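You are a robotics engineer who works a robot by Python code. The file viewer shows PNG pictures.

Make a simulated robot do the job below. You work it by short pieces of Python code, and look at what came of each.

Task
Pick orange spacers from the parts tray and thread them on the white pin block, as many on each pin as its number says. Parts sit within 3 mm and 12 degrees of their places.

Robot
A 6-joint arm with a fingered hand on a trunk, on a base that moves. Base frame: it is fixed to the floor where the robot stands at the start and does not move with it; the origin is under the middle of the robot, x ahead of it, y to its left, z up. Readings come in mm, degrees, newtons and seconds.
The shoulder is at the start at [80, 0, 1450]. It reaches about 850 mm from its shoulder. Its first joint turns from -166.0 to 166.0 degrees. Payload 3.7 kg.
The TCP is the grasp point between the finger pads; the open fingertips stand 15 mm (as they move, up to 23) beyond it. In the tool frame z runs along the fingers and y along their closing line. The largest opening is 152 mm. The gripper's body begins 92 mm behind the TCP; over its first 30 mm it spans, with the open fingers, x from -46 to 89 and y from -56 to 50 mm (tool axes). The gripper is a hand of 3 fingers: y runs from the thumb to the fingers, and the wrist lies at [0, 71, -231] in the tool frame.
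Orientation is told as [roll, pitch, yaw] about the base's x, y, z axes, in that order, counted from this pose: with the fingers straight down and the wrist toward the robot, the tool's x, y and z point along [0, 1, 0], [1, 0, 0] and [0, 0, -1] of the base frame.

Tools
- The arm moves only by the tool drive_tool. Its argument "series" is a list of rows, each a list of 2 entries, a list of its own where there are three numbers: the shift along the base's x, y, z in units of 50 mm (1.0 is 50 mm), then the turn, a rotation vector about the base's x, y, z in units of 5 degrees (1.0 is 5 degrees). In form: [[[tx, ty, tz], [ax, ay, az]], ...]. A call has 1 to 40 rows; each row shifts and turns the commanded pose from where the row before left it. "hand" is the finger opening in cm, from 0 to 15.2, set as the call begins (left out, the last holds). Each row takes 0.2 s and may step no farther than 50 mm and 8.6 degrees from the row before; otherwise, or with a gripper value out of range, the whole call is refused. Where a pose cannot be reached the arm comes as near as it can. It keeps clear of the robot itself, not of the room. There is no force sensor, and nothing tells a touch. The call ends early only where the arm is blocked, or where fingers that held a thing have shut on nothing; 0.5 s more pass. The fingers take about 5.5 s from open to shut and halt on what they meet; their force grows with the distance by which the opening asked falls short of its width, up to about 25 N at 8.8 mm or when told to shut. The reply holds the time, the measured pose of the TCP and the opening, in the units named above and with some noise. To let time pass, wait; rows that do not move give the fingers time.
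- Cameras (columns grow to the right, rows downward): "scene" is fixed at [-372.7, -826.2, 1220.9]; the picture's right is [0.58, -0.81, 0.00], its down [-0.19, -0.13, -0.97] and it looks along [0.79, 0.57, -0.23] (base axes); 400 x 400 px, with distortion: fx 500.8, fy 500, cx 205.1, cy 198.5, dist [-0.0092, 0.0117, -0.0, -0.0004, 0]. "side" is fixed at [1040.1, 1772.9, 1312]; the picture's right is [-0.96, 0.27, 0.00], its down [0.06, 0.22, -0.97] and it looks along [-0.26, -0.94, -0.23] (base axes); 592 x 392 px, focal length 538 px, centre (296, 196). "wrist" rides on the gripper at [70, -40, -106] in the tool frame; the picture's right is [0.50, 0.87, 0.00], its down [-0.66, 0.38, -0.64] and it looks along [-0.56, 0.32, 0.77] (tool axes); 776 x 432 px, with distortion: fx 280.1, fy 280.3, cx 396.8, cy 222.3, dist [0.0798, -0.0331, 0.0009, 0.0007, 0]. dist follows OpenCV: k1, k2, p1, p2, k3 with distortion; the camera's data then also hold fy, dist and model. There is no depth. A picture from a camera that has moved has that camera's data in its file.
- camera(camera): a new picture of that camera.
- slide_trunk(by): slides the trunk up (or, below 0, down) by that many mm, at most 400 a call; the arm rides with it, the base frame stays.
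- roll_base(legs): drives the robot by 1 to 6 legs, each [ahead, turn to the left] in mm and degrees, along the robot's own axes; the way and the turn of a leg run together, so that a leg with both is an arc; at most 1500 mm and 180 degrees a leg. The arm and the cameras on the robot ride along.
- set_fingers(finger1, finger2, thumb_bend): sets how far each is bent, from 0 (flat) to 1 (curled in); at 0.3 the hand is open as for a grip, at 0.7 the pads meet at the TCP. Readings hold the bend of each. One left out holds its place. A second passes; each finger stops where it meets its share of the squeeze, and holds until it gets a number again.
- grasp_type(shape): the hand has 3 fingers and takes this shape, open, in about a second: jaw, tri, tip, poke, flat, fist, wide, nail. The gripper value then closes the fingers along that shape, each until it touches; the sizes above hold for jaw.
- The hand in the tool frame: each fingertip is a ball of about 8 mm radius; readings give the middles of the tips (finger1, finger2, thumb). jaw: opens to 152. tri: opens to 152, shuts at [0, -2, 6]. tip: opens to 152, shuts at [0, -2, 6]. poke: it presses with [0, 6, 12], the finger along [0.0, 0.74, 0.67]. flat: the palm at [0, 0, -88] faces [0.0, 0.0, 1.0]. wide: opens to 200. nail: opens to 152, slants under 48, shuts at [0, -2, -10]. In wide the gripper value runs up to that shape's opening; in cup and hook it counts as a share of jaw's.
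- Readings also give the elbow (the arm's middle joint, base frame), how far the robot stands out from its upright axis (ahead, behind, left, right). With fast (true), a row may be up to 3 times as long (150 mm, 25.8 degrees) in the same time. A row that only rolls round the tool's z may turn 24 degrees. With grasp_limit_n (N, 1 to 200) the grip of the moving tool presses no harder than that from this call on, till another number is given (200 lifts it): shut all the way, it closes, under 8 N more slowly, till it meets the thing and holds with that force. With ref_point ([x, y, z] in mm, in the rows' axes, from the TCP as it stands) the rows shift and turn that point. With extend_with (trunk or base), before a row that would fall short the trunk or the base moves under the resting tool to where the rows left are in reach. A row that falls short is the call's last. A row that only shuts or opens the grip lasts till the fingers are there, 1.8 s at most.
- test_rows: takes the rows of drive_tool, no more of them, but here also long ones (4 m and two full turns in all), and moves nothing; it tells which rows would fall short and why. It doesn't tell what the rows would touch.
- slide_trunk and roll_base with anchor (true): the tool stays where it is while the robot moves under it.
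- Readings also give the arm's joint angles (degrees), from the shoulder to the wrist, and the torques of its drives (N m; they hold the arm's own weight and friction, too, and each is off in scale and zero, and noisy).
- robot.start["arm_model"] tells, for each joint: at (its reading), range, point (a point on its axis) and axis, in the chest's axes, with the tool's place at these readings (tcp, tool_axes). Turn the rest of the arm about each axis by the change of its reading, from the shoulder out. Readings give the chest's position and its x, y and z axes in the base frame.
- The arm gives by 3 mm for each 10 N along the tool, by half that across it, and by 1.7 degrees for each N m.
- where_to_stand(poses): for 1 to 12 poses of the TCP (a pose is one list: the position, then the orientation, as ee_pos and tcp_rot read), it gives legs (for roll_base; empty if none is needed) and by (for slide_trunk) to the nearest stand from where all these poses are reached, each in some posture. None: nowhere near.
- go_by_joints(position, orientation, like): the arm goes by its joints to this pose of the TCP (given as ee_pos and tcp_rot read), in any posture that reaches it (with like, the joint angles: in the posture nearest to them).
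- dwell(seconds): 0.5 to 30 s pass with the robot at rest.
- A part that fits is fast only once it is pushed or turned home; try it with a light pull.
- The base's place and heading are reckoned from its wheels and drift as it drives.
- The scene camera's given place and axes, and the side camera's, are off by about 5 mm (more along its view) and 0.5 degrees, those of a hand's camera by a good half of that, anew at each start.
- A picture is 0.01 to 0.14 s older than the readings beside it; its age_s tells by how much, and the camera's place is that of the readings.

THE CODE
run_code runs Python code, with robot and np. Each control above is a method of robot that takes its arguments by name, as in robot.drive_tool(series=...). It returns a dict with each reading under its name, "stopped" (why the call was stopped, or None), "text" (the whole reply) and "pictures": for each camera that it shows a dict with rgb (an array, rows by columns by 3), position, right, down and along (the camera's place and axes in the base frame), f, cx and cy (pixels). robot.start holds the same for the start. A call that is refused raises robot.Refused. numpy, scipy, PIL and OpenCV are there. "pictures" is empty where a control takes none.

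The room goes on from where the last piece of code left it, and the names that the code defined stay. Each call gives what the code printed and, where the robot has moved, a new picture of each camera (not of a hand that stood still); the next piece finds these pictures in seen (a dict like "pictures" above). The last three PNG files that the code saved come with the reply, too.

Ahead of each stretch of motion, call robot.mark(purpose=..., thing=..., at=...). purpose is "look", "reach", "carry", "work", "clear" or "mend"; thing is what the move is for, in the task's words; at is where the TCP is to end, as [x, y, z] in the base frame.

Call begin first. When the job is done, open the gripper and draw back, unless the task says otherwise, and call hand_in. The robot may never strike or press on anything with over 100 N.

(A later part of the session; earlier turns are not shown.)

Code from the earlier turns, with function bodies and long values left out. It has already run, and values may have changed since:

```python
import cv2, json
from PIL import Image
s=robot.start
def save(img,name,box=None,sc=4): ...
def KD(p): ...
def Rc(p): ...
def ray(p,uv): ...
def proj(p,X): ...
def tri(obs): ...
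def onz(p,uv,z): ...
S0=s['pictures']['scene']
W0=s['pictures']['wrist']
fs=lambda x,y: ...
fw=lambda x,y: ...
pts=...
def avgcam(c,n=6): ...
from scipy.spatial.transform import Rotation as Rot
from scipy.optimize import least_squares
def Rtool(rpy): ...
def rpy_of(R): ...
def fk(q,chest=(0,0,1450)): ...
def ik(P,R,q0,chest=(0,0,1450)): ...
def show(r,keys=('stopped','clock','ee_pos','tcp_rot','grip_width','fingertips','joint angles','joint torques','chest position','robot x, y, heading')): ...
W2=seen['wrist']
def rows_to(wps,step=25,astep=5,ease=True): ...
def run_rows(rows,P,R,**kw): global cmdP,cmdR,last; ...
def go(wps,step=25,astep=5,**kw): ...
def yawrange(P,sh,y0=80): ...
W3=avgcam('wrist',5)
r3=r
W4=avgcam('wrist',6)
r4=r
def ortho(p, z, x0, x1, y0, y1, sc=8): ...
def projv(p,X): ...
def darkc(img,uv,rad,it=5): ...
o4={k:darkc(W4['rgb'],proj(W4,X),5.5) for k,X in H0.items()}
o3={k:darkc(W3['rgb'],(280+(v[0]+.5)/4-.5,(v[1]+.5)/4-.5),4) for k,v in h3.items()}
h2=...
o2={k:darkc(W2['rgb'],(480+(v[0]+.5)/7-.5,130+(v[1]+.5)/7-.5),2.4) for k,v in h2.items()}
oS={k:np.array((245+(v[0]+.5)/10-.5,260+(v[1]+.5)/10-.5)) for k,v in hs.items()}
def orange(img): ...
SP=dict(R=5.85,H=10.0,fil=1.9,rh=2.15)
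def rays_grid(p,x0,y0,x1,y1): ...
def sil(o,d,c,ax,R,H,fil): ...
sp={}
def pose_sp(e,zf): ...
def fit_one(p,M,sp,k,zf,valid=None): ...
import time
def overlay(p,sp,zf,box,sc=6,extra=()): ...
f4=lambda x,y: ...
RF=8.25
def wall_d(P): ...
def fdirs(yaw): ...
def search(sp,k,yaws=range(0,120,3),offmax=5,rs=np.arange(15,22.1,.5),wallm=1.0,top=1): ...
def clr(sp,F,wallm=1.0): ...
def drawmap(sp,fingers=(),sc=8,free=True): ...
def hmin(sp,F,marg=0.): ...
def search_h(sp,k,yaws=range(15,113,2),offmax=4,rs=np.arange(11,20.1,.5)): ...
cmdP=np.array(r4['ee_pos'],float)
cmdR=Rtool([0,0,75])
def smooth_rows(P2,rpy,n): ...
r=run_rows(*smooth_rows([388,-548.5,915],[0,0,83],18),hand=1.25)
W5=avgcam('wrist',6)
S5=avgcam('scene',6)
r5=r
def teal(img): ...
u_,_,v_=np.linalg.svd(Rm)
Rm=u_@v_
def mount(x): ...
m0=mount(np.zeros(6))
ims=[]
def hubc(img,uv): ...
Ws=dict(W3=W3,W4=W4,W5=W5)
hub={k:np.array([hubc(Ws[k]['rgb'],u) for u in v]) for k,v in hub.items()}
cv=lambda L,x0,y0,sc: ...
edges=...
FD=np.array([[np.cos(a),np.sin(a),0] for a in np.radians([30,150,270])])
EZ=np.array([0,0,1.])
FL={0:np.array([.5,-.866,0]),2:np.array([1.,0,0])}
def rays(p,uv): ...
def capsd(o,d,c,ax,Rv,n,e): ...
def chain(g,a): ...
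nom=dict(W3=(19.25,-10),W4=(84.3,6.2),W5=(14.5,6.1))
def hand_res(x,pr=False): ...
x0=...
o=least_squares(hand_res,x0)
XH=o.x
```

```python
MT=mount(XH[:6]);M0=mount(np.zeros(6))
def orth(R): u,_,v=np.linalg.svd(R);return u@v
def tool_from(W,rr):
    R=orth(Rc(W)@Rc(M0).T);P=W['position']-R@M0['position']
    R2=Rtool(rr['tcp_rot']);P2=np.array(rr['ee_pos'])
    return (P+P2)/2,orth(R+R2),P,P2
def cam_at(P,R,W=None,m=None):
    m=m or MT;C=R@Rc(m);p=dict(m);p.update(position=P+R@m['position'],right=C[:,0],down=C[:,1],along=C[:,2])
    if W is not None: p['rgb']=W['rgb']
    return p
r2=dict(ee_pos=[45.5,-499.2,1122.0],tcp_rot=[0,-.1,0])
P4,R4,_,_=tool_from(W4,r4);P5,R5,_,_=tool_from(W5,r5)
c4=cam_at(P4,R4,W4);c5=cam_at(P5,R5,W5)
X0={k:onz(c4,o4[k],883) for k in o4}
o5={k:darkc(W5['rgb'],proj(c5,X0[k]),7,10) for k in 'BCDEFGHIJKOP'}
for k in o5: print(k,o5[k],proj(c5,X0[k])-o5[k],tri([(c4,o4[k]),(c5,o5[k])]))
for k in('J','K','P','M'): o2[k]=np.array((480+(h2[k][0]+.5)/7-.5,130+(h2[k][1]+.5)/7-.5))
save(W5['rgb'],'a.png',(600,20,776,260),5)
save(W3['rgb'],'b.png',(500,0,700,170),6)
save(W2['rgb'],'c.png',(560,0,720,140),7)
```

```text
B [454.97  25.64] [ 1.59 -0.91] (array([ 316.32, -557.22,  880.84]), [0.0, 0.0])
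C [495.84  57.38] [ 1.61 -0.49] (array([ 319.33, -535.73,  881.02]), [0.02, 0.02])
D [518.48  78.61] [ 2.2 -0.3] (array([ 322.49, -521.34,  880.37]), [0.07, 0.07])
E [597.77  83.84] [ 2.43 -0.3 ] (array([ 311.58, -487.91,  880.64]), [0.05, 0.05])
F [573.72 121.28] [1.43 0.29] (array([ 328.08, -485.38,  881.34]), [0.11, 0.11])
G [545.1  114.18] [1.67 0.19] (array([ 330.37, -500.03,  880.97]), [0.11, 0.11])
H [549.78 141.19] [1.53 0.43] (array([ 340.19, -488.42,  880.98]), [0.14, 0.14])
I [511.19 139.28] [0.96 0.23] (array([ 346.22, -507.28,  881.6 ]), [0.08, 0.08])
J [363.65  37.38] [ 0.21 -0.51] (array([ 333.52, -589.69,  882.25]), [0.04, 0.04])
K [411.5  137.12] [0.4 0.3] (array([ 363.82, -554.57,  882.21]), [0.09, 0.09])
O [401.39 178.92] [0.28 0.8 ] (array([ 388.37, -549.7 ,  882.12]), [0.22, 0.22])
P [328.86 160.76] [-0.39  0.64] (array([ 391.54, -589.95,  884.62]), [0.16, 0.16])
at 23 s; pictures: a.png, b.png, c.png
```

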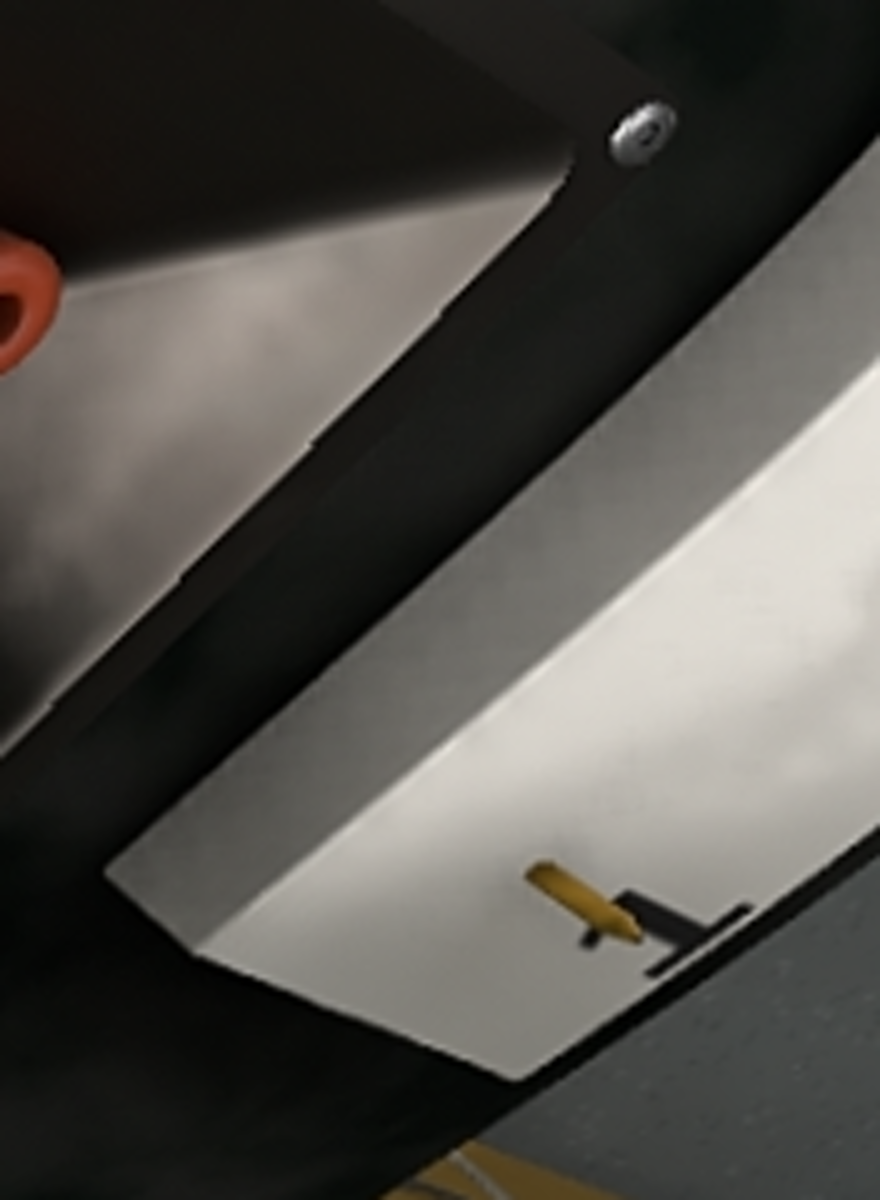

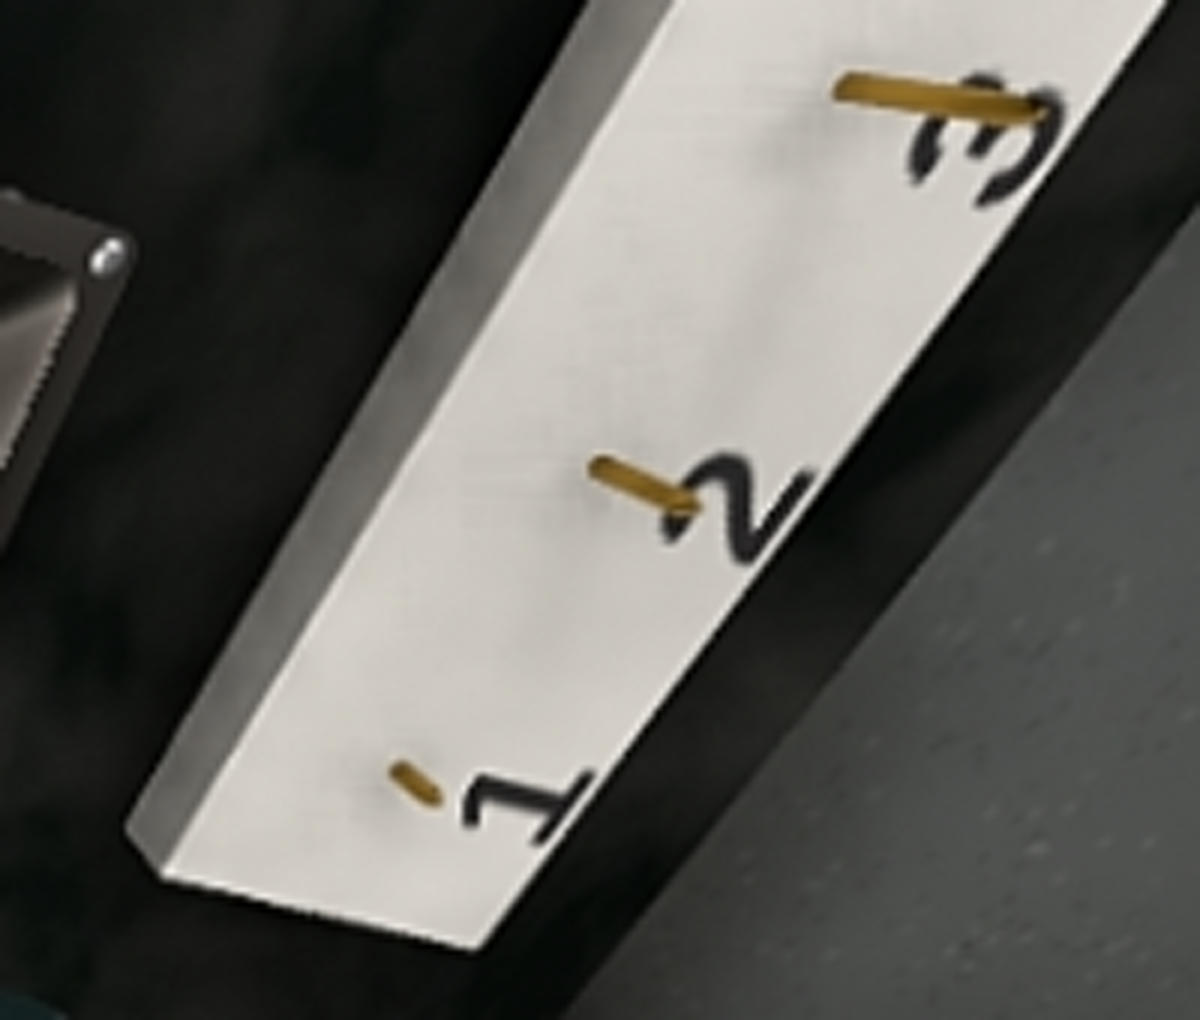

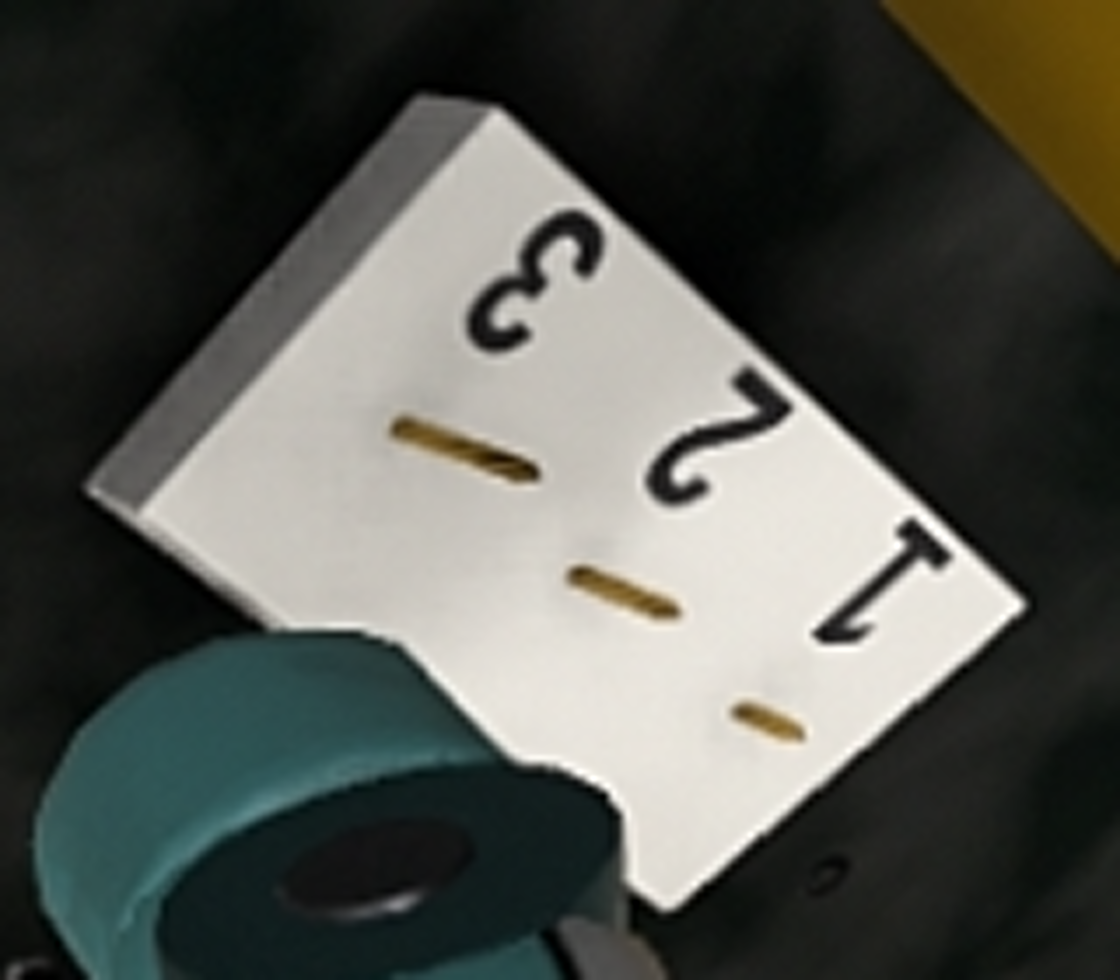

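```python
def D_(d,x0,y0,sc): return {k:cv([v],x0,y0,sc)[0] for k,v in d.items()}
OB={}
OB['S']={**oS,**D_({k:v[0] for k,v in pts.items() if k[0] in 'pc'},150,230,5),**D_(dict(cD=(252,390),cDb=(252,443),cAb=(106,399),cCb=(470,302)),150,230,5),**D_(dict(sc1=(80,324),sc2=(867,535)),245,260,10)}
OB['W0']=D_(dict(p3b=(628,267),p3t=(712,299),p2b=(719,344),p2t=(780,368),p1b=(805,415),p1t=(840,428),cA=(686,102),cB=(958,357),cC=(759,517),cAb=(641,89),sc2=(160,850)),490,20,4)
OB['W2']={**o2,**D_(dict(p3b=(401,429),p3t=(541,474),p2b=(579,576),p2t=(681,612),p1b=(742,713),p1t=(804,735),cA=(497,106),cB=(1029,605),cC=(666,914),cAb=(420,93),cD=(138,514),cDb=(84,488)),560,0,7),**D_(dict(sc1=(685,139),sc2=(174,626)),480,130,7)}
OB['W3']={**o3,**D_(dict(p3b=(847,87),p3t=(1046,113),p2b=(601,467),p2t=(700,509),p1b=(400,771),p1t=(441,802),cB=(478,951),cC=(161,877),cCb=(125,830),sc1=(107,256)),500,0,6)}
OB['W4']={**o4,**D_(dict(p3b=(750,116),p3t=(957,163),p2b=(510,420),p2t=(620,471),cC=(108,731),cCb=(71,686),sc1=(117,259)),530,0,4)}
OB['W5']={**o5,**D_(dict(p1b=(540,872),p1t=(640,938),cB=(516,1082),cC=(196,954),cCb=(104,873),sc1=(643,133)),600,20,5)}
TP={k:tool_from(W,rr)[:2] for k,W,rr in(('W0',W0,s),('W2',W2,r2),('W3',W3,r3),('W4',W4,r4),('W5',W5,r5))}
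def hub3(cfg,f,j,lat):
    A=XH[16:34].reshape(3,2,3)[('W3','W4','W5').index(cfg),int(f==2)];p=chain(XH[6:11],A)[j];return FD[f]*p[0]+EZ*p[1]+np.array(lat)*XH[11+j]
HS=[('W0',hub3('W4',2,1,[-1,0,0]),cv([(279,540)],0,0,3)[0]),('W0',hub3('W4',2,0,[-1,0,0]),cv([(305,415)],0,0,3)[0]),('W0',hub3('W4',1,1,[-.5,-.866,0]),cv([(694,503)],0,0,3)[0]),('W0',hub3('W4',1,0,[-.5,-.866,0]),cv([(659,401)],0,0,3)[0])]
for k,L,bx in(('W3',[(183,418),(301,600),(838,458),(712,624)],(265,135,10)),('W5',[(372,338),(441,497),(805,368),(677,484)],(270,215,9))):
    for (f,j),uv in zip(((0,0),(0,1),(2,0),(2,1)),cv(L,*bx)): HS.append((k,hub3(k,f,j,FL[f]),uv))
names=sorted({n for v in OB.values() for n in v});VW=list(TP)
cams0={k:cam_at(*TP[k]) for k in TP};cams0['S']=S0
XI=np.array([tri([(cams0[v],OB[v][n]) for v in OB if n in OB[v]])[0] for n in names])
rv=lambda d:Rot.from_rotvec(np.radians(d)).as_matrix()
Ch=np.linalg.inv(np.linalg.cholesky(np.linalg.inv(o.jac.T@o.jac)[:6,:6]*2))
def unpack(x):
    m=mount(x[:6]);Sx=dict(S0);C=rv(x[9:12])@Rc(S0);Sx.update(position=S0['position']+x[6:9],right=C[:,0],down=C[:,1],along=C[:,2])
    cams={'S':Sx};tp={}
    for i,k in enumerate(VW):
        d=x[18+6*i:24+6*i];P,R=TP[k];P=P+d[:3];R=rv(d[3:])@R
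        od={'W0':x[12:15]+x[15:18],'W2':x[12:15],'W3':x[12:15]}.get(k)
        if od is not None: Rz=rv([0,0,od[2]]);P=Rz@P+[od[0],od[1],0];R=Rz@R
        tp[k]=(P,R);cams[k]=cam_at(P,R,m=m)
    return m,cams,tp,dict(zip(names,x[18+6*len(VW):].reshape(-1,3)))
def ba(x,pr=False):
    m,cams,tp,X=unpack(x)
    out=[Ch@(x[:6]-XH[:6]),x[6:9]/6,x[9:12]/.5,x[12:15]/[3,3,.7],x[15:18]/[1.5,1.5,.2],(x[18:18+6*len(VW)].reshape(-1,6)/[.7,.7,.7,.12,.12,.12]).ravel()]
    for v in OB:
        e=projv(cams[v],np.array([X[n] for n in OB[v]]))-np.array(list(OB[v].values()));sg=np.array([.25 if len(n)==1 else .5 for n in OB[v]])[:,None];out.append((e/sg).ravel())
        if pr: print(v,e.std().round(2),{n:q for n,q in zip(OB[v],e) if abs(q).max()>.7})
    e=np.array([projv(cams['S'],tp[k][0]+tp[k][1]@h)[0]-uv for k,h,uv in HS]);out.append(e.ravel()/.5)
    if pr: print(e.T)
    z=np.array([X[n][2] for n in 'ABCDEFGHIKLNO']);out.append((z-z.mean())/.15)
    z=np.array([X[n][2] for n in('p1b','p2b','p3b','cA','cB','cC','cD')]);out.append((z-z.mean())/.15)
    for i in '123': out.append((X['p%sb'%i]-X['p%st'%i])[:2]/.15)
    return np.concatenate(out)
ob_=least_squares(ba,np.r_[XH[:6],np.zeros(12+6*len(VW)),XI.ravel()],loss='soft_l1',f_scale=2);ba(ob_.x,True)
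m_,cams,tp,XW=unpack(ob_.x);print(ob_.x[:18]);print(ob_.x[18:48].reshape(-1,6))
for n in names: print(n,XW[n])
for k in tp: print(k,tp[k][0],rpy_of(tp[k][1]))
Cv=np.linalg.inv(ob_.jac.T@ob_.jac);g=np.zeros(len(ob_.x));g[18+6*4+2]=1;g[48+3*names.index('O')+2]=-1;print('sd height',np.sqrt(g@Cv@g))
```

```text
S 0.22 {'p3t': array([ 0.15, -0.77])}
W0 0.36 {'p2b': array([-0.02, -0.72]), 'p1b': array([-0.27, -0.71])}
W2 0.19 {}
W3 0.14 {}
W4 0.13 {}
W5 0.15 {}
[[-0.23  1.51 -0.37 -0.67  0.25 -0.12 -0.43  0.19  0.65 -0.31 -0.5   0.35]
 [-0.02  0.06  1.11 -0.91 -0.25  0.21 -0.45  0.67 -0.13  0.   -0.48  0.24]]
[ 0.2  -4.27 -1.02 -0.09  0.19  0.34 -3.3   3.61 -2.15  0.09 -0.14 -0.64
  0.1   0.02 -0.12  0.14 -0.08  0.05]
[[ 0.03 -0.02 -0.05  0.08  0.03  0.01]
 [ 0.34  0.19 -0.3  -0.01 -0.03  0.05]
 [-0.37 -0.17 -0.46 -0.05  0.07 -0.03]
 [ 0.34 -0.17  0.05  0.03  0.01  0.05]
 [-0.3   0.12  0.89  0.04 -0.04  0.02]]
A [ 311.47 -571.73  883.17]
B [ 315.72 -557.42  883.07]
C [ 318.67 -536.05  883.11]
D [ 321.69 -521.98  883.04]
E [ 310.87 -488.77  883.14]
F [ 327.29 -485.84  883.14]
G [ 329.54 -500.6   883.1 ]
H [ 339.27 -489.03  883.08]
I [ 345.45 -507.57  883.15]
J [ 333.06 -589.69  883.45]
K [ 363.28 -554.56  883.13]
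L [ 377.94 -532.03  883.1 ]
M [ 377.05 -519.75  881.58]
N [ 371.99 -488.13  883.11]
O [ 387.72 -549.66  883.1 ]
P [ 391.95 -590.04  883.9 ]
cA [ 218.22 -339.09  871.61]
cAb [ 218.85 -338.64  852.07]
cB [ 357.57 -337.36  871.51]
cC [ 357.88 -396.62  871.59]
cCb [ 358.28 -395.88  851.97]
cD [ 219.11 -398.22  871.61]
cDb [ 219.13 -398.27  853.33]
p1b [ 333.22 -369.89  871.63]
p1t [ 333.15 -369.84  885.39]
p2b [ 288.42 -370.33  871.66]
p2t [ 288.36 -370.3   895.59]
p3b [ 243.74 -370.79  871.65]
p3t [ 243.59 -370.73  905.44]
sc1 [ 281.43 -458.11  890.22]
sc2 [ 282.96 -588.7   889.94]
W0 [  -9.91 -500.16 1123.01] [ 0.09 -0.04 -0.06]
W2 [  44.31 -499.47 1121.85] [-0.01 -0.06 -0.06]
W3 [ 349.6  -530.2  1035.65] [ 0.22  0.27 74.95]
W4 [ 348.19 -531.53  966.05] [ 0.02  0.09 74.88]
W5 [ 387.22 -548.59  913.36] [ 0.02  0.26 82.87]
sd height 0.4721942204190958
at 23 s; pictures: none, as the robot has not moved
```

```python
def ba2(x):
    X=unpack(x)[3];return np.r_[ba(x),(np.linalg.norm((X['p1b']+X['p1t']-X['p3b']-X['p3t'])[:2])/2-90)/.15]
ob2=least_squares(ba2,ob_.x,loss='soft_l1',f_scale=2);print(ob_.cost,ob2.cost)
MT,cams,tp,XW=unpack(ob2.x);print(ob2.x[:6]);print(tp['W5'][0],rpy_of(tp['W5'][1]),tp['W4'][0],XW['O'],XW['p1t'],XW['p2t'],XW['p3t'],XW['p1b'])
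for k,W in Ws.items(): cams[k]['rgb']=W['rgb']
zh=np.mean([XW[n][2] for n in 'ABCDEFGHIKLNO'])
# fit spacer size and floor height from outlines of free upright spacers
def fitdims():
    data=[]
    for v,ks in(('W4','BCEO'),('W5','BCE')):
        p=cams[v];M=orange(p['rgb']);o_=p['position']
        for k in ks:
            c=XW[k]-[0,0,4.5];u,vv=projv(p,c)[0];rad=int(9*280/((c-o_)@p['along']))+2;x0,y0,x1,y1=int(u)-rad,max(0,int(vv)-rad),int(u)+rad,int(vv)+rad
            d=rays_grid(p,x0,y0,x1,y1);sd=sil(o_,d,c,EZ,5.85,10,1.9);m=np.abs(sd)<1.2;data.append((o_,d[m],M[y0:y1,x0:x1].ravel()[m],XW[k]))
    f=lambda x:np.concatenate([1/(1+np.exp(sil(o_,d,np.r_[X[:2],x[0]],EZ,x[1],10,x[2])/.25))-m for o_,d,m,X in data])
    return least_squares(f,[zh-4.5,5.85,1.9]).x
print(zh,fitdims())
ZF=zh+.5-10
for k,e in sp.items():
    if e['up']: e['x'],e['y']=(XW[k] if k!='M' else onz(cams['W4'],o4[k],zh))[:2]
    else: e['x'],e['y']=onz(cams['W4'],proj(W4,[e['x'],e['y'],878.85]),ZF+5.85)[:2]
E=np.array([onz(cams['W4'],f4(*uv),ZF)[:2] for uv in((140,100),(112,740),(200,66),(1080,316),(1130,460),(975,820),(400,937),(720,1000))])
def f(x):
    q=E-x[:2];u=q@[np.cos(x[2]),np.sin(x[2])];v=q@[-np.sin(x[2]),np.cos(x[2])];return np.r_[v[:2]+x[4],u[2:4]+x[3],v[4:6]-x[4],u[6:]-x[3]]
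x=least_squares(f,[355,-537,.02,48,56]).x;TC,TA,TH=x[:2],x[2],x[3:];print(ZF,TC,np.degrees(TA),TH)
for v,uvs in(('W4',[(268,20),(274,190),(258,20),(270,190),(400,12),(500,50),(430,8),(520,47),(300,215),(440,238),(520,120)]),('W5',[(291,20),(274,170),(279,20),(264,170)])):
    print([round(float(wall_d(onz(cams[v],u,889.3)[:2])),1) for u in uvs])
Image.fromarray(overlay(cams['W5'],sp,ZF,(305,0,625,240),4)).save('a.png')
```

```text
46.55584068937348 47.62247375047218
[ 0.25 -4.32 -1.11 -0.1   0.18  0.34]
[ 387.28 -548.61  913.17] [ 0.01  0.27 82.86] [ 348.17 -531.51  965.95] [ 387.91 -549.63  882.71] [ 333.32 -369.42  884.97] [ 288.3  -369.94  895.24] [ 243.4  -370.39  905.1 ] [ 333.4  -369.48  871.19]
882.7288526663003 [879.37   6.1    2.69]
873.2288526663003 [ 355.47 -536.98] 0.8430724977281706 [48.57 56.28]
[-22.7, -24.5, -27.7, -27.4, -26.8, -23.5, -31.9, -27.1, -25.1, -22.5, -19.4]
[-22.5, -22.1, -26.6, -26.8]
at 23 s; pictures: a.png
```

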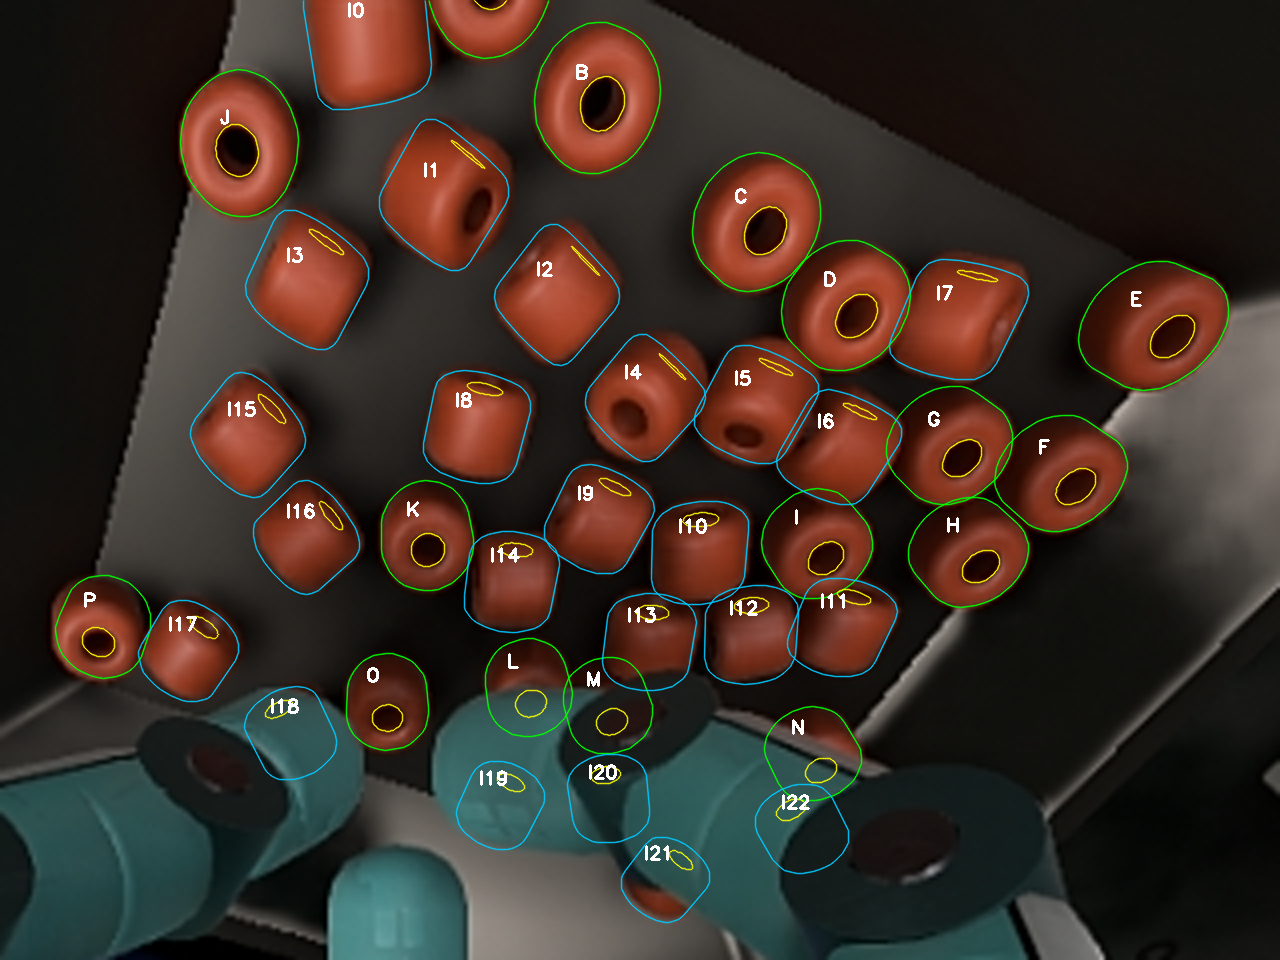

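```python
ZF=873.5;SP.update(R=5.95,fil=2.1)
f32=np.float32
class Sim:
    def __init__(s,sp,B,seed=0,noise=1.,reach=34):
        g=np.random.default_rng(seed);s.names=list(sp);C=np.array([[e['x'],e['y']] for e in sp.values()]);s.C=C;s.up=np.array([e['up'] for e in sp.values()]);N=len(C);s.B=B
        X=C[None]+noise*(g.normal(0,.3,(B,N,2))+g.normal(0,.5,(B,1,2)));s.x=X[...,0].astype(f32);s.y=X[...,1].astype(f32)
        s.rad=(np.where(s.up,5.95,5.95+noise*g.normal(0,.25,(B,N)))).astype(f32)
        s.mu=(.25+noise*g.uniform(-.2,.25,(B,N))).astype(f32);s.skew=(noise*np.where(s.up,.05,.25)*g.normal(0,1,(B,N))).astype(f32)
        d=np.linalg.norm(C[:,None]-C[None],axis=-1);s.i,s.j=np.where(np.triu(d<reach,1));A=np.zeros((len(s.i),N),f32);A[np.arange(len(s.i)),s.i]=1;A[np.arange(len(s.i)),s.j]=-1;s.A=A
        s.rr=np.minimum(s.rad[:,s.i]+s.rad[:,s.j],np.maximum(d[s.i,s.j],11)).astype(f32);s.jam=np.zeros(B,f32)
    def fpen(s,F,D,a,b):
        dx=s.x-F[:,:1];dy=s.y-F[:,1:];u=dx*D[:,:1]+dy*D[:,1:];v=-dx*D[:,1:]+dy*D[:,:1]
        k=np.where(u>0,f32(b/a),f32(1));q=np.sqrt((u*k)**2+v*v)+1e-6;nu=u*k*k/q;nv=v/q;g=np.sqrt(nu*nu+nv*nv)
        return (b+s.rad-5.95-q)/g,(nu*D[:,:1]-nv*D[:,1:])/g,(nu*D[:,1:]+nv*D[:,:1])/g
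    def move(s,F0,F1,D0,D1,A,b=14.5,step=1.2,its=3):
        F0,F1,D0,D1=[np.broadcast_to(t,(s.B,)+np.shape(t)[-2:]).astype(f32) for t in(F0,F1,D0,D1)]
        n=max(1,int(np.ceil(np.linalg.norm(F1-F0,axis=-1).max()/step)));dF=(F1-F0)/n;ca,sa=f32(np.cos(TA)),f32(np.sin(TA))
        for t in range(1,n+1):
            F=F0+dF*t;D=D0+(D1-D0)*f32(t/n);D=D/np.linalg.norm(D,axis=-1,keepdims=True)
            for it in range(its):
                for f in range(F.shape[1]):
                    p,nx,ny=s.fpen(F[:,f],D[:,f],A[f],b);p=np.maximum(p,0);tt=p*s.skew
                    if it==0: tt=tt+np.clip(s.mu*(-ny*dF[:,f,:1]+nx*dF[:,f,1:]),-p,p)
                    s.x+=p*nx-tt*ny;s.y+=p*ny+tt*nx
                    if it==its-1: s.jam=np.maximum(s.jam,p.max(1))
                dx=s.x@s.A.T;dy=s.y@s.A.T;d=np.sqrt(dx*dx+dy*dy)+f32(1e-6);p=np.maximum(s.rr-d,0)/d*f32(.55)
                s.x+=(p*dx)@s.A;s.y+=(p*dy)@s.A
            qx=s.x-f32(TC[0]);qy=s.y-f32(TC[1]);u=qx*ca+qy*sa;v=-qx*sa+qy*ca
            du=(np.clip(u,-TH[0]+3,TH[0]-3)-u).astype(f32)*f32(.5);dv=(np.clip(v,-TH[1]+3,TH[1]-3)-v).astype(f32)*f32(.5);s.x+=du*ca-dv*sa;s.y+=du*sa+dv*ca
    def state(s,b): return {k:dict(x=float(s.x[b,i]),y=float(s.y[b,i]),up=bool(s.up[i]),th=0) for i,k in enumerate(s.names)}
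    def clear(s,c,yaw,r,A,b=14.5,wm=1.5):
        D=fd_b(np.broadcast_to(yaw,(s.B,)));F=c[:,None]+D*np.reshape(r,(-1,1,1))
        return np.min([np.minimum(-s.fpen(F[:,f],D[:,f],A[f],b)[0].max(1),wall_d(F[:,f])-wm) for f in range(3)],0)
def fd_b(yaw):
    a=np.radians(np.asarray(yaw)[:,None]+np.array([60,-60,180.]));return np.stack([np.cos(a),np.sin(a)],-1)
AB=[19.,19.,16.]
def graspable(sm,k,yaws):
    i=sm.names.index(k);c=np.stack([sm.x[:,i],sm.y[:,i]],1)
    c=TC+np.clip(c-TC,-TH+8,TH-8)
    cl=np.array([sm.clear(c,y,15.,AB) for y in yaws]);return cl.max(0),np.array(list(yaws))[cl.argmax(0)]
def sweep(sp,path,dirn,a,B=100,seed=0):
    sm=Sim(sp,B,seed);D=np.array([[np.cos(np.radians(dirn)),np.sin(np.radians(dirn))]]);path=np.array(path,float)
    if path.ndim==2: path=np.broadcast_to(path,(B,)+path.shape)
    sm.land=-sm.fpen(path[:,0],np.repeat(D,B,0),a,14.3)[0].max(1)
    for i in range(path.shape[1]-1): sm.move(path[:,i,None],path[:,i+1,None],D,D,[a])
    return sm
YR=dict(O=range(45,106,5),K=range(35,106,5),L=range(35,106,5),M=range(30,106,5),N=range(25,106,5),I=range(15,106,5),B=range(30,101,5),C=range(20,101,5),D=range(15,101,5))
t0=time.time();g=np.random.default_rng(1)
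mu=np.array([[379,-580],[389,-568],[376,-556],[370,-538]],float);sd=np.ones_like(mu)*4
for it in range(12):
    Pp=mu+sd*g.normal(size=(150,)+mu.shape);PP=np.repeat(Pp,4,0);sm=sweep(sp,PP,280,16.3,len(PP),it)
    sc=np.minimum(graspable(sm,'O',YR['O'])[0],.5)+np.minimum(sm.land,1)-.01*np.linalg.norm(np.diff(PP,axis=1),axis=-1).sum(1)+np.minimum(wall_d(PP).min(1)-2,0)
    sc=sc.reshape(-1,4).mean(1);el=Pp[np.argsort(-sc)[:20]];mu=el.mean(0);sd=el.std(0)+.2
print(mu,time.time()-t0)
sm=sweep(sp,mu,280,16.3,100);print('land',sm.land.mean())
for k in YR: cl,yy=graspable(sm,k,YR[k]);print(k,np.percentile(cl,[10,50,90]),np.median(yy))
cl,yy=graspable(sm,'O',YR['O'])
Image.fromarray(np.hstack([drawmap(sp,[(mu,(0,255,255))],5)]+[drawmap(sm.state(b),[(np.array([sm.state(b)['O']['x'],sm.state(b)['O']['y']])+15*fdirs(yy[b]),(0,255,255))],5) for b in(0,)])).save('a.png')
```

```text
[[ 375.58 -586.1 ]
 [ 387.55 -564.3 ]
 [ 370.3  -557.05]
 [ 371.61 -530.79]] 2.249471664428711
land 1.8700888313653832
O [-0.61  0.4   0.5 ] 85.0
K [-9.84 -8.83 -7.57] 75.0
L [-10.07  -9.03  -7.97] 35.0
M [-7.64 -7.2  -6.76] 50.0
N [-7.81 -7.49 -7.18] 50.0
I [-10.01  -9.56  -8.98] 80.0
B [-7.88 -7.4  -7.11] 45.0
C [-9.07 -8.6  -8.22] 75.0
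D [-9.89 -9.51 -9.05] 25.0
at 23 s; pictures: a.png
```

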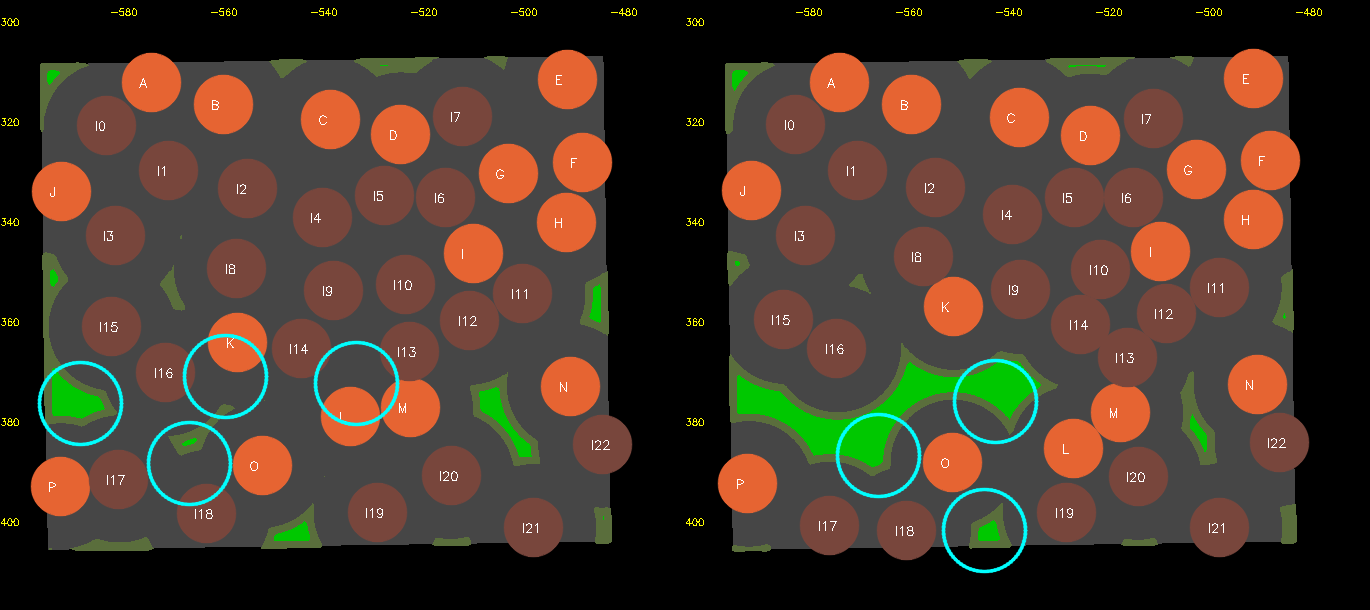

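```python
def fing(q): D=fd_b(q[:,2]);return q[:,None,:2]+D*q[:,3,None,None],D
def fork_sim(sp,k,Q,seed=0,noise=1.):
    """Q: B x n x 4 (cx,cy,yaw,r)"""
    B=len(Q);sm=Sim(sp,B,seed,noise);i=sm.names.index(k)
    sm.land=sm.clear(Q[:,0,:2],Q[:,0,2],Q[:,0,3],AB);wl=np.full(B,9.)
    for j in range(Q.shape[1]-1):
        F0,D0=fing(Q[:,j]);F1,D1=fing(Q[:,j+1]);sm.move(F0,F1,D0,D1,AB);wl=np.minimum(wl,wall_d(F1).min(1))
    sm.pre=np.hypot(sm.x[:,i]-Q[:,-1,0],sm.y[:,i]-Q[:,-1,1]);sm.prexy=(sm.x.copy(),sm.y.copy())
    q=Q[:,-1].copy();F0,D0=fing(q);q[:,3]=14.6;F1,D1=fing(q);sm.move(F0,F1,D0,D1,AB)
    d=np.hypot(sm.x-q[:,:1],sm.y-q[:,1:2]);sm.err=d[:,i].copy();d[:,i]=99;sm.oth=d.min(1);sm.wl=wl
    dp=np.hypot(sm.prexy[0]-q[:,:1],sm.prexy[1]-q[:,1:2]);dp[:,i]=99;sm.othpre=dp.min(1)
    mv=np.hypot(sm.x-sm.C[:,0],sm.y-sm.C[:,1]);sm.mv=np.maximum(mv-1,0)
    sm.out=np.maximum(1.5-wall_d(np.stack([sm.x,sm.y],-1)),0).sum(1)
    L=np.linalg.norm(np.diff(Q[...,:2],axis=1),axis=-1).sum(1)+.25*np.abs(np.diff(Q[...,2],axis=1)).sum(1)
    sm.score=2*np.minimum(sm.land-1,0)-np.minimum(sm.err,12)-.4*np.maximum(sm.pre-2,0)+.5*np.minimum(sm.othpre-15,0)+2*np.minimum(wl-2.5,0)-.008*sm.mv.sum(1)-.02*sm.mv[:,sm.up].sum(1)-.02*L-3*np.maximum(sm.jam-.5,0)-.2*sm.out
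    return sm
def yawlim(c):
    d=np.hypot(c[0]-92,c[1]+70);az=np.degrees(np.arctan2(c[1]+70,c[0]-92))+61
    return float(np.interp(d,[470,520,530,560,575],[5,22,28,45,60])+az+4),float(110+az-2)
def plan_fork(sp,k,n=3,starts=4,its=14,pop=80,rep=4,seed=0,init=None):
    g=np.random.default_rng(seed);c=np.array([sp[k]['x'],sp[k]['y']]);res=[]
    # landing candidates
    N=40000;q=np.c_[c+g.normal(0,22,(N,2)),g.uniform(20,110,N),g.uniform(14.3,19,N)];sm=Sim(sp,N,0,0.,reach=0);cl=sm.clear(q[:,:2],q[:,2],q[:,3],AB)
    sc=2*np.minimum(cl-.5,0)-.12*np.linalg.norm(q[:,:2]-c,axis=1);cand=[]
    for j in np.argsort(-sc)[:400]:
        if all(np.linalg.norm((q[j]-p)[:3]*[1,1,.4])>8 for p in cand): cand.append(q[j])
        if len(cand)==starts: break
    inits=[np.linspace(q0,np.r_[TC+np.clip(c-TC,-TH+11,TH-11),q0[2],17.5],n) for q0 in cand] if init is None else init
    for mu in inits:
        n=len(mu);sd=np.tile([4,4,10,1.5],(n,1))*1.;sd[0]=[1.5,1.5,5,1]
        for it in range(its):
            P=mu+sd*g.normal(size=(pop,n,4));P[0]=mu;P[...,3]=np.clip(P[...,3],14.3,24)
            if n>2: P[:,1,3]=P[:,0,3]
            for j in range(n): P[:,j,2]=np.clip(P[:,j,2],*yawlim(mu[j]))
            sc=fork_sim(sp,k,np.repeat(P,rep,0),it).score.reshape(pop,rep).mean(1);el=P[np.argsort(-sc)[:pop//7]];mu=el.mean(0);sd=.3*sd+.8*el.std(0)+.03
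        sm=fork_sim(sp,k,np.repeat(mu[None],100,0),99);res.append((sm.score.mean(),mu,sm))
    res.sort(key=lambda t:-t[0]);return res[0]
def rep(k,b):
    sm=b[2];print(k,'score %.1f ok %.2f land %.1f jam %.1f oth %.1f mv %.0f wl %.1f'%(b[0],np.mean((sm.err<1.2)&(sm.oth>12)),sm.land.mean(),sm.jam.mean(),sm.othpre.mean(),sm.mv.sum(1).mean(),sm.wl.mean()),b[1].round(1).tolist())
path1=mu.copy()
st=sweep(sp,path1,280,16.3,10).state(0);del st['O'];ims=[];t0=time.time()
for rnd in range(3):
    best=None
    for k in 'KLM':
        if k in st:
            b=plan_fork(st,k,starts=2,its=10);rep(k,b)
            if best is None or b[0]>best[1][0]: best=(k,b)
    k,b=best;F=fing(b[1])[0];ims.append(drawmap(st,[(F[0],(0,255,255)),(F[-1],(255,0,255))],4));st=b[2].state(int(np.argsort(b[2].score)[50]));del st[k];print(time.time()-t0)
ims.append(drawmap(st,[],4))
Image.fromarray(np.vstack([np.hstack(ims[:2]),np.hstack(ims[2:])])).save('a.png')
```

```text
K score -4.1 ok 1.00 land 0.3 jam 0.6 oth 15.6 mv 103 wl 9.0 [[387.2, -547.6, 80.9, 15.2], [377.3, -547.5, 60.7, 15.2], [357.5, -550.8, 68.0, 18.1]]
L score -4.2 ok 0.98 land 0.1 jam 0.5 oth 17.1 mv 93 wl 4.6 [[387.4, -547.9, 83.0, 15.7], [382.7, -542.9, 85.3, 15.7], [383.7, -525.1, 91.4, 18.1]]
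M score -8.3 ok 0.99 land -2.0 jam 0.6 oth 13.7 mv 52 wl 9.0 [[384.2, -519.0, 70.6, 19.4], [374.8, -524.3, 60.8, 19.4], [375.3, -517.1, 68.4, 14.7]]
7.5628342628479
L score -2.1 ok 1.00 land 2.2 jam 0.4 oth 17.6 mv 74 wl 3.8 [[381.5, -549.1, 76.2, 17.4], [381.5, -541.4, 78.9, 17.4], [384.5, -524.8, 85.3, 17.1]]
M score -4.1 ok 0.97 land 2.1 jam 0.7 oth 17.0 mv 136 wl 9.0 [[374.9, -547.7, 73.0, 15.9], [367.2, -536.9, 57.2, 15.9], [373.0, -515.7, 76.3, 18.9]]
13.164410591125488
M score -3.2 ok 1.00 land 3.2 jam 1.0 oth 16.5 mv 70 wl 8.3 [[383.4, -529.8, 87.2, 17.3], [380.4, -511.9, 93.1, 17.3], [383.1, -511.9, 92.8, 14.6]]
15.209541320800781
at 23 s; pictures: a.png
```

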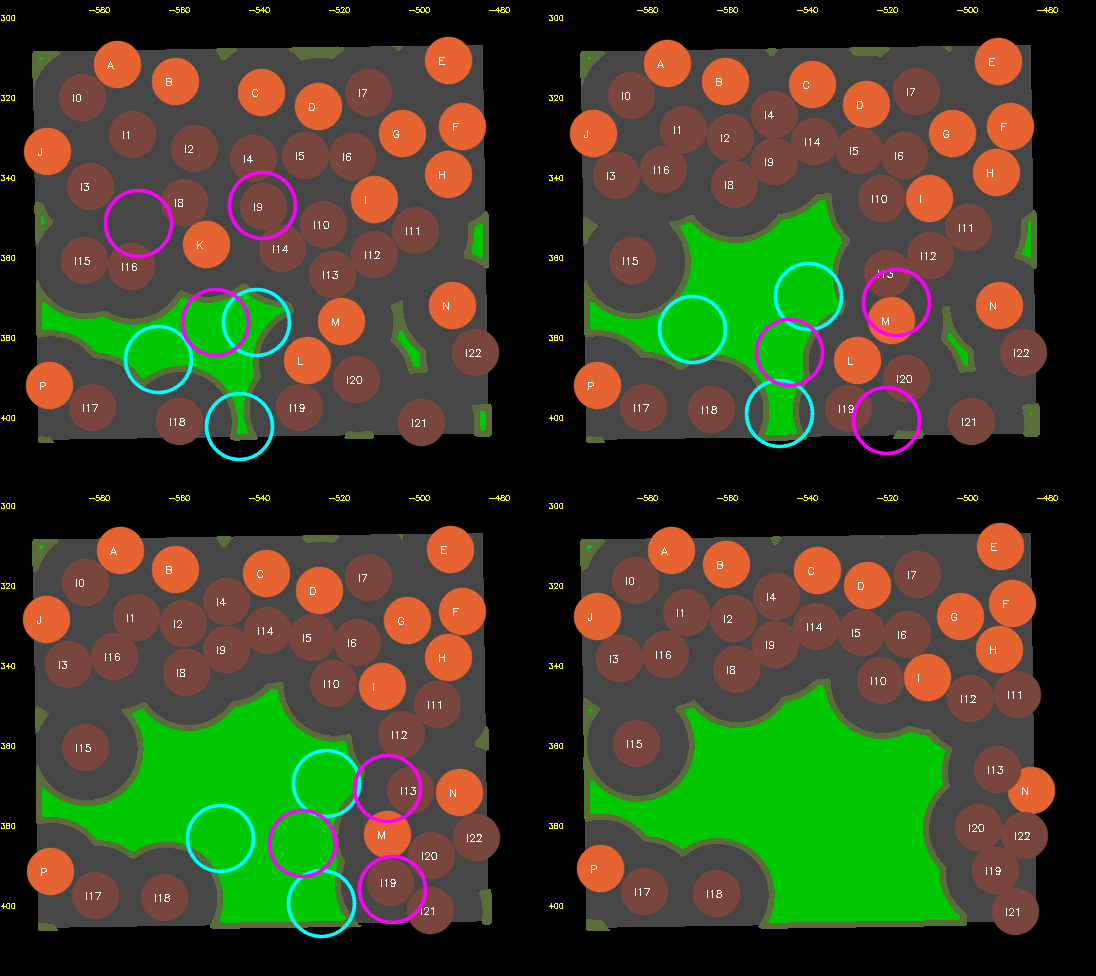

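```python
def grasp2(sm,k,yaws,r=16.3):
    i=sm.names.index(k);c=np.stack([sm.x[:,i],sm.y[:,i]],1)
    cl=np.array([sm.clear(c,y,r,AB,wm=1.0) for y in yaws]);return cl.max(0),np.array(list(yaws))[cl.argmax(0)]
res=[]
for seed,mu0 in enumerate(([[376,-586],[388,-566],[372,-556],[370,-532]],[[376,-586],[388,-566],[378,-556],[372,-545],[370,-530]],[[376,-586],[386,-570],[400,-560],[392,-535],[370,-535]],[[376,-586],[388,-566],[374,-556],[371,-535],[390,-530]])):
    g=np.random.default_rng(seed);mu=np.array(mu0,float);sd=np.ones_like(mu)*4;sd[0]=1
    for it in range(18):
        Pp=mu+sd*g.normal(size=(120,)+mu.shape);PP=np.repeat(Pp,8,0);sm=sweep(sp,PP,275,16.3,len(PP),it)
        mv=np.hypot(sm.x-sm.C[:,0],sm.y-sm.C[:,1])
        sc=np.minimum(grasp2(sm,'O',YR['O'])[0],1.8)+np.minimum(sm.land,2.)-.01*np.linalg.norm(np.diff(PP,axis=1),axis=-1).sum(1)+np.minimum(wall_d(PP).min(1)-3,0)-.01*mv[:,sm.up].sum(1)
        sc=sc.reshape(-1,8).mean(1);el=Pp[np.argsort(-sc)[:18]];mu=el.mean(0);sd=el.std(0)+.2
    sm=sweep(sp,mu,275,16.3,200);cl,yy=grasp2(sm,'O',YR['O']);print(mu.round(1).tolist(),sm.land.mean(),np.percentile(cl,[10,50,90]),np.median(yy));res.append((mu,sm,yy))
ims=[drawmap(sm.state(0),[(mu,(255,0,255)),(np.array([sm.state(0)['O']['x'],sm.state(0)['O']['y']])+16.3*fdirs(yy[0]),(0,255,255))],4) for mu,sm,yy in res]
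Image.fromarray(np.vstack([np.hstack(ims[:2]),np.hstack(ims[2:])])).save('a.png')
def tilted(yaw,f,tilt):
    d=np.r_[fdirs(yaw)[f],0];return rv(np.cross(EZ,d)*tilt)@Rtool([0,0,yaw])
def tipsT(r): return FD*r+EZ*6.2
def tcp_for(xy,h,R,f,r): return np.r_[xy,ZF+h+RF]-R@tipsT(r)[f]
for yaw in(85,95):
  Rs=tilted(yaw,2,13)
  for xy in res[0][0]:
    P=tcp_for(xy,2,Rs,2,42.25);T=P+tipsT(42.25)@Rs.T;q,e=ik(P,Rs,np.array([60,30,0,60,-30,-80,-130.]),(92-80,-70.6,1380.6))
    print(yaw,P,(T[:,2]-RF-ZF),wall_d(T[:,:2]),q.round(0),round(e,1))
```

```text
[[375.0, -588.5], [388.1, -566.1], [370.9, -556.4], [370.8, -530.4]] 2.4528656897573207 [-0.39  0.38  0.95] 85.0
[[374.9, -588.5], [387.6, -565.5], [373.7, -559.7], [368.4, -538.5], [371.1, -531.4]] 2.447256549679849 [-0.48  0.31  0.98] 85.0
[[375.1, -588.3], [377.5, -570.1], [400.9, -562.5], [399.6, -525.8], [361.0, -537.2]] 2.397270465125847 [-0.77  1.8   1.8 ] 85.0
[[375.1, -588.5], [387.4, -565.5], [372.4, -557.9], [369.2, -533.7], [373.9, -533.7]] 2.425667385449702 [-0.32  0.43  0.98] 85.0
85 [ 378.44 -548.92  899.3 ] [16.26 16.26  2.  ] [ 37.2  -12.86   4.44] [  58.   50.    0.   37.  -17.  -66. -139.] 0.0
85 [ 391.52 -526.44  899.3 ] [16.26 16.26  2.  ] [ 20.69 -26.27  16.42] [  56.   46.    0.   45.  -18.  -71. -138.] 0.0
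85 [ 374.35 -516.77  899.3 ] [16.26 16.26  2.  ] [10.77 -9.25 33.44] [  57.   41.    0.   55.  -17.  -75. -140.] 0.0
85 [ 374.24 -490.81  899.3 ] [16.26 16.26  2.  ] [-15.19  -9.52  33.17] [  55.   36.    0.   65.  -17.  -80. -140.] 0.0
95 [ 371.51 -548.92  899.3 ] [16.26 16.26  2.  ] [26.34 -2.19  4.44] [  59.   48.    0.   41.  -13.  -65. -151.] 0.0
95 [ 384.58 -526.44  899.3 ] [16.26 16.26  2.  ] [ 26.91 -15.6   16.42] [  56.   44.    0.   49.  -13.  -69. -149.] 0.0
95 [ 367.42 -516.77  899.3 ] [16.26 16.26  2.  ] [16.99  1.42 33.44] [  57.   40.    0.   58.  -13.  -74. -151.] 0.0
95 [ 367.31 -490.81  899.3 ] [16.26 16.26  2.  ] [ -8.98 -14.28  33.17] [  56.   35.    0.   67.  -13.  -78. -151.] 0.0
at 23 s; pictures: a.png
```

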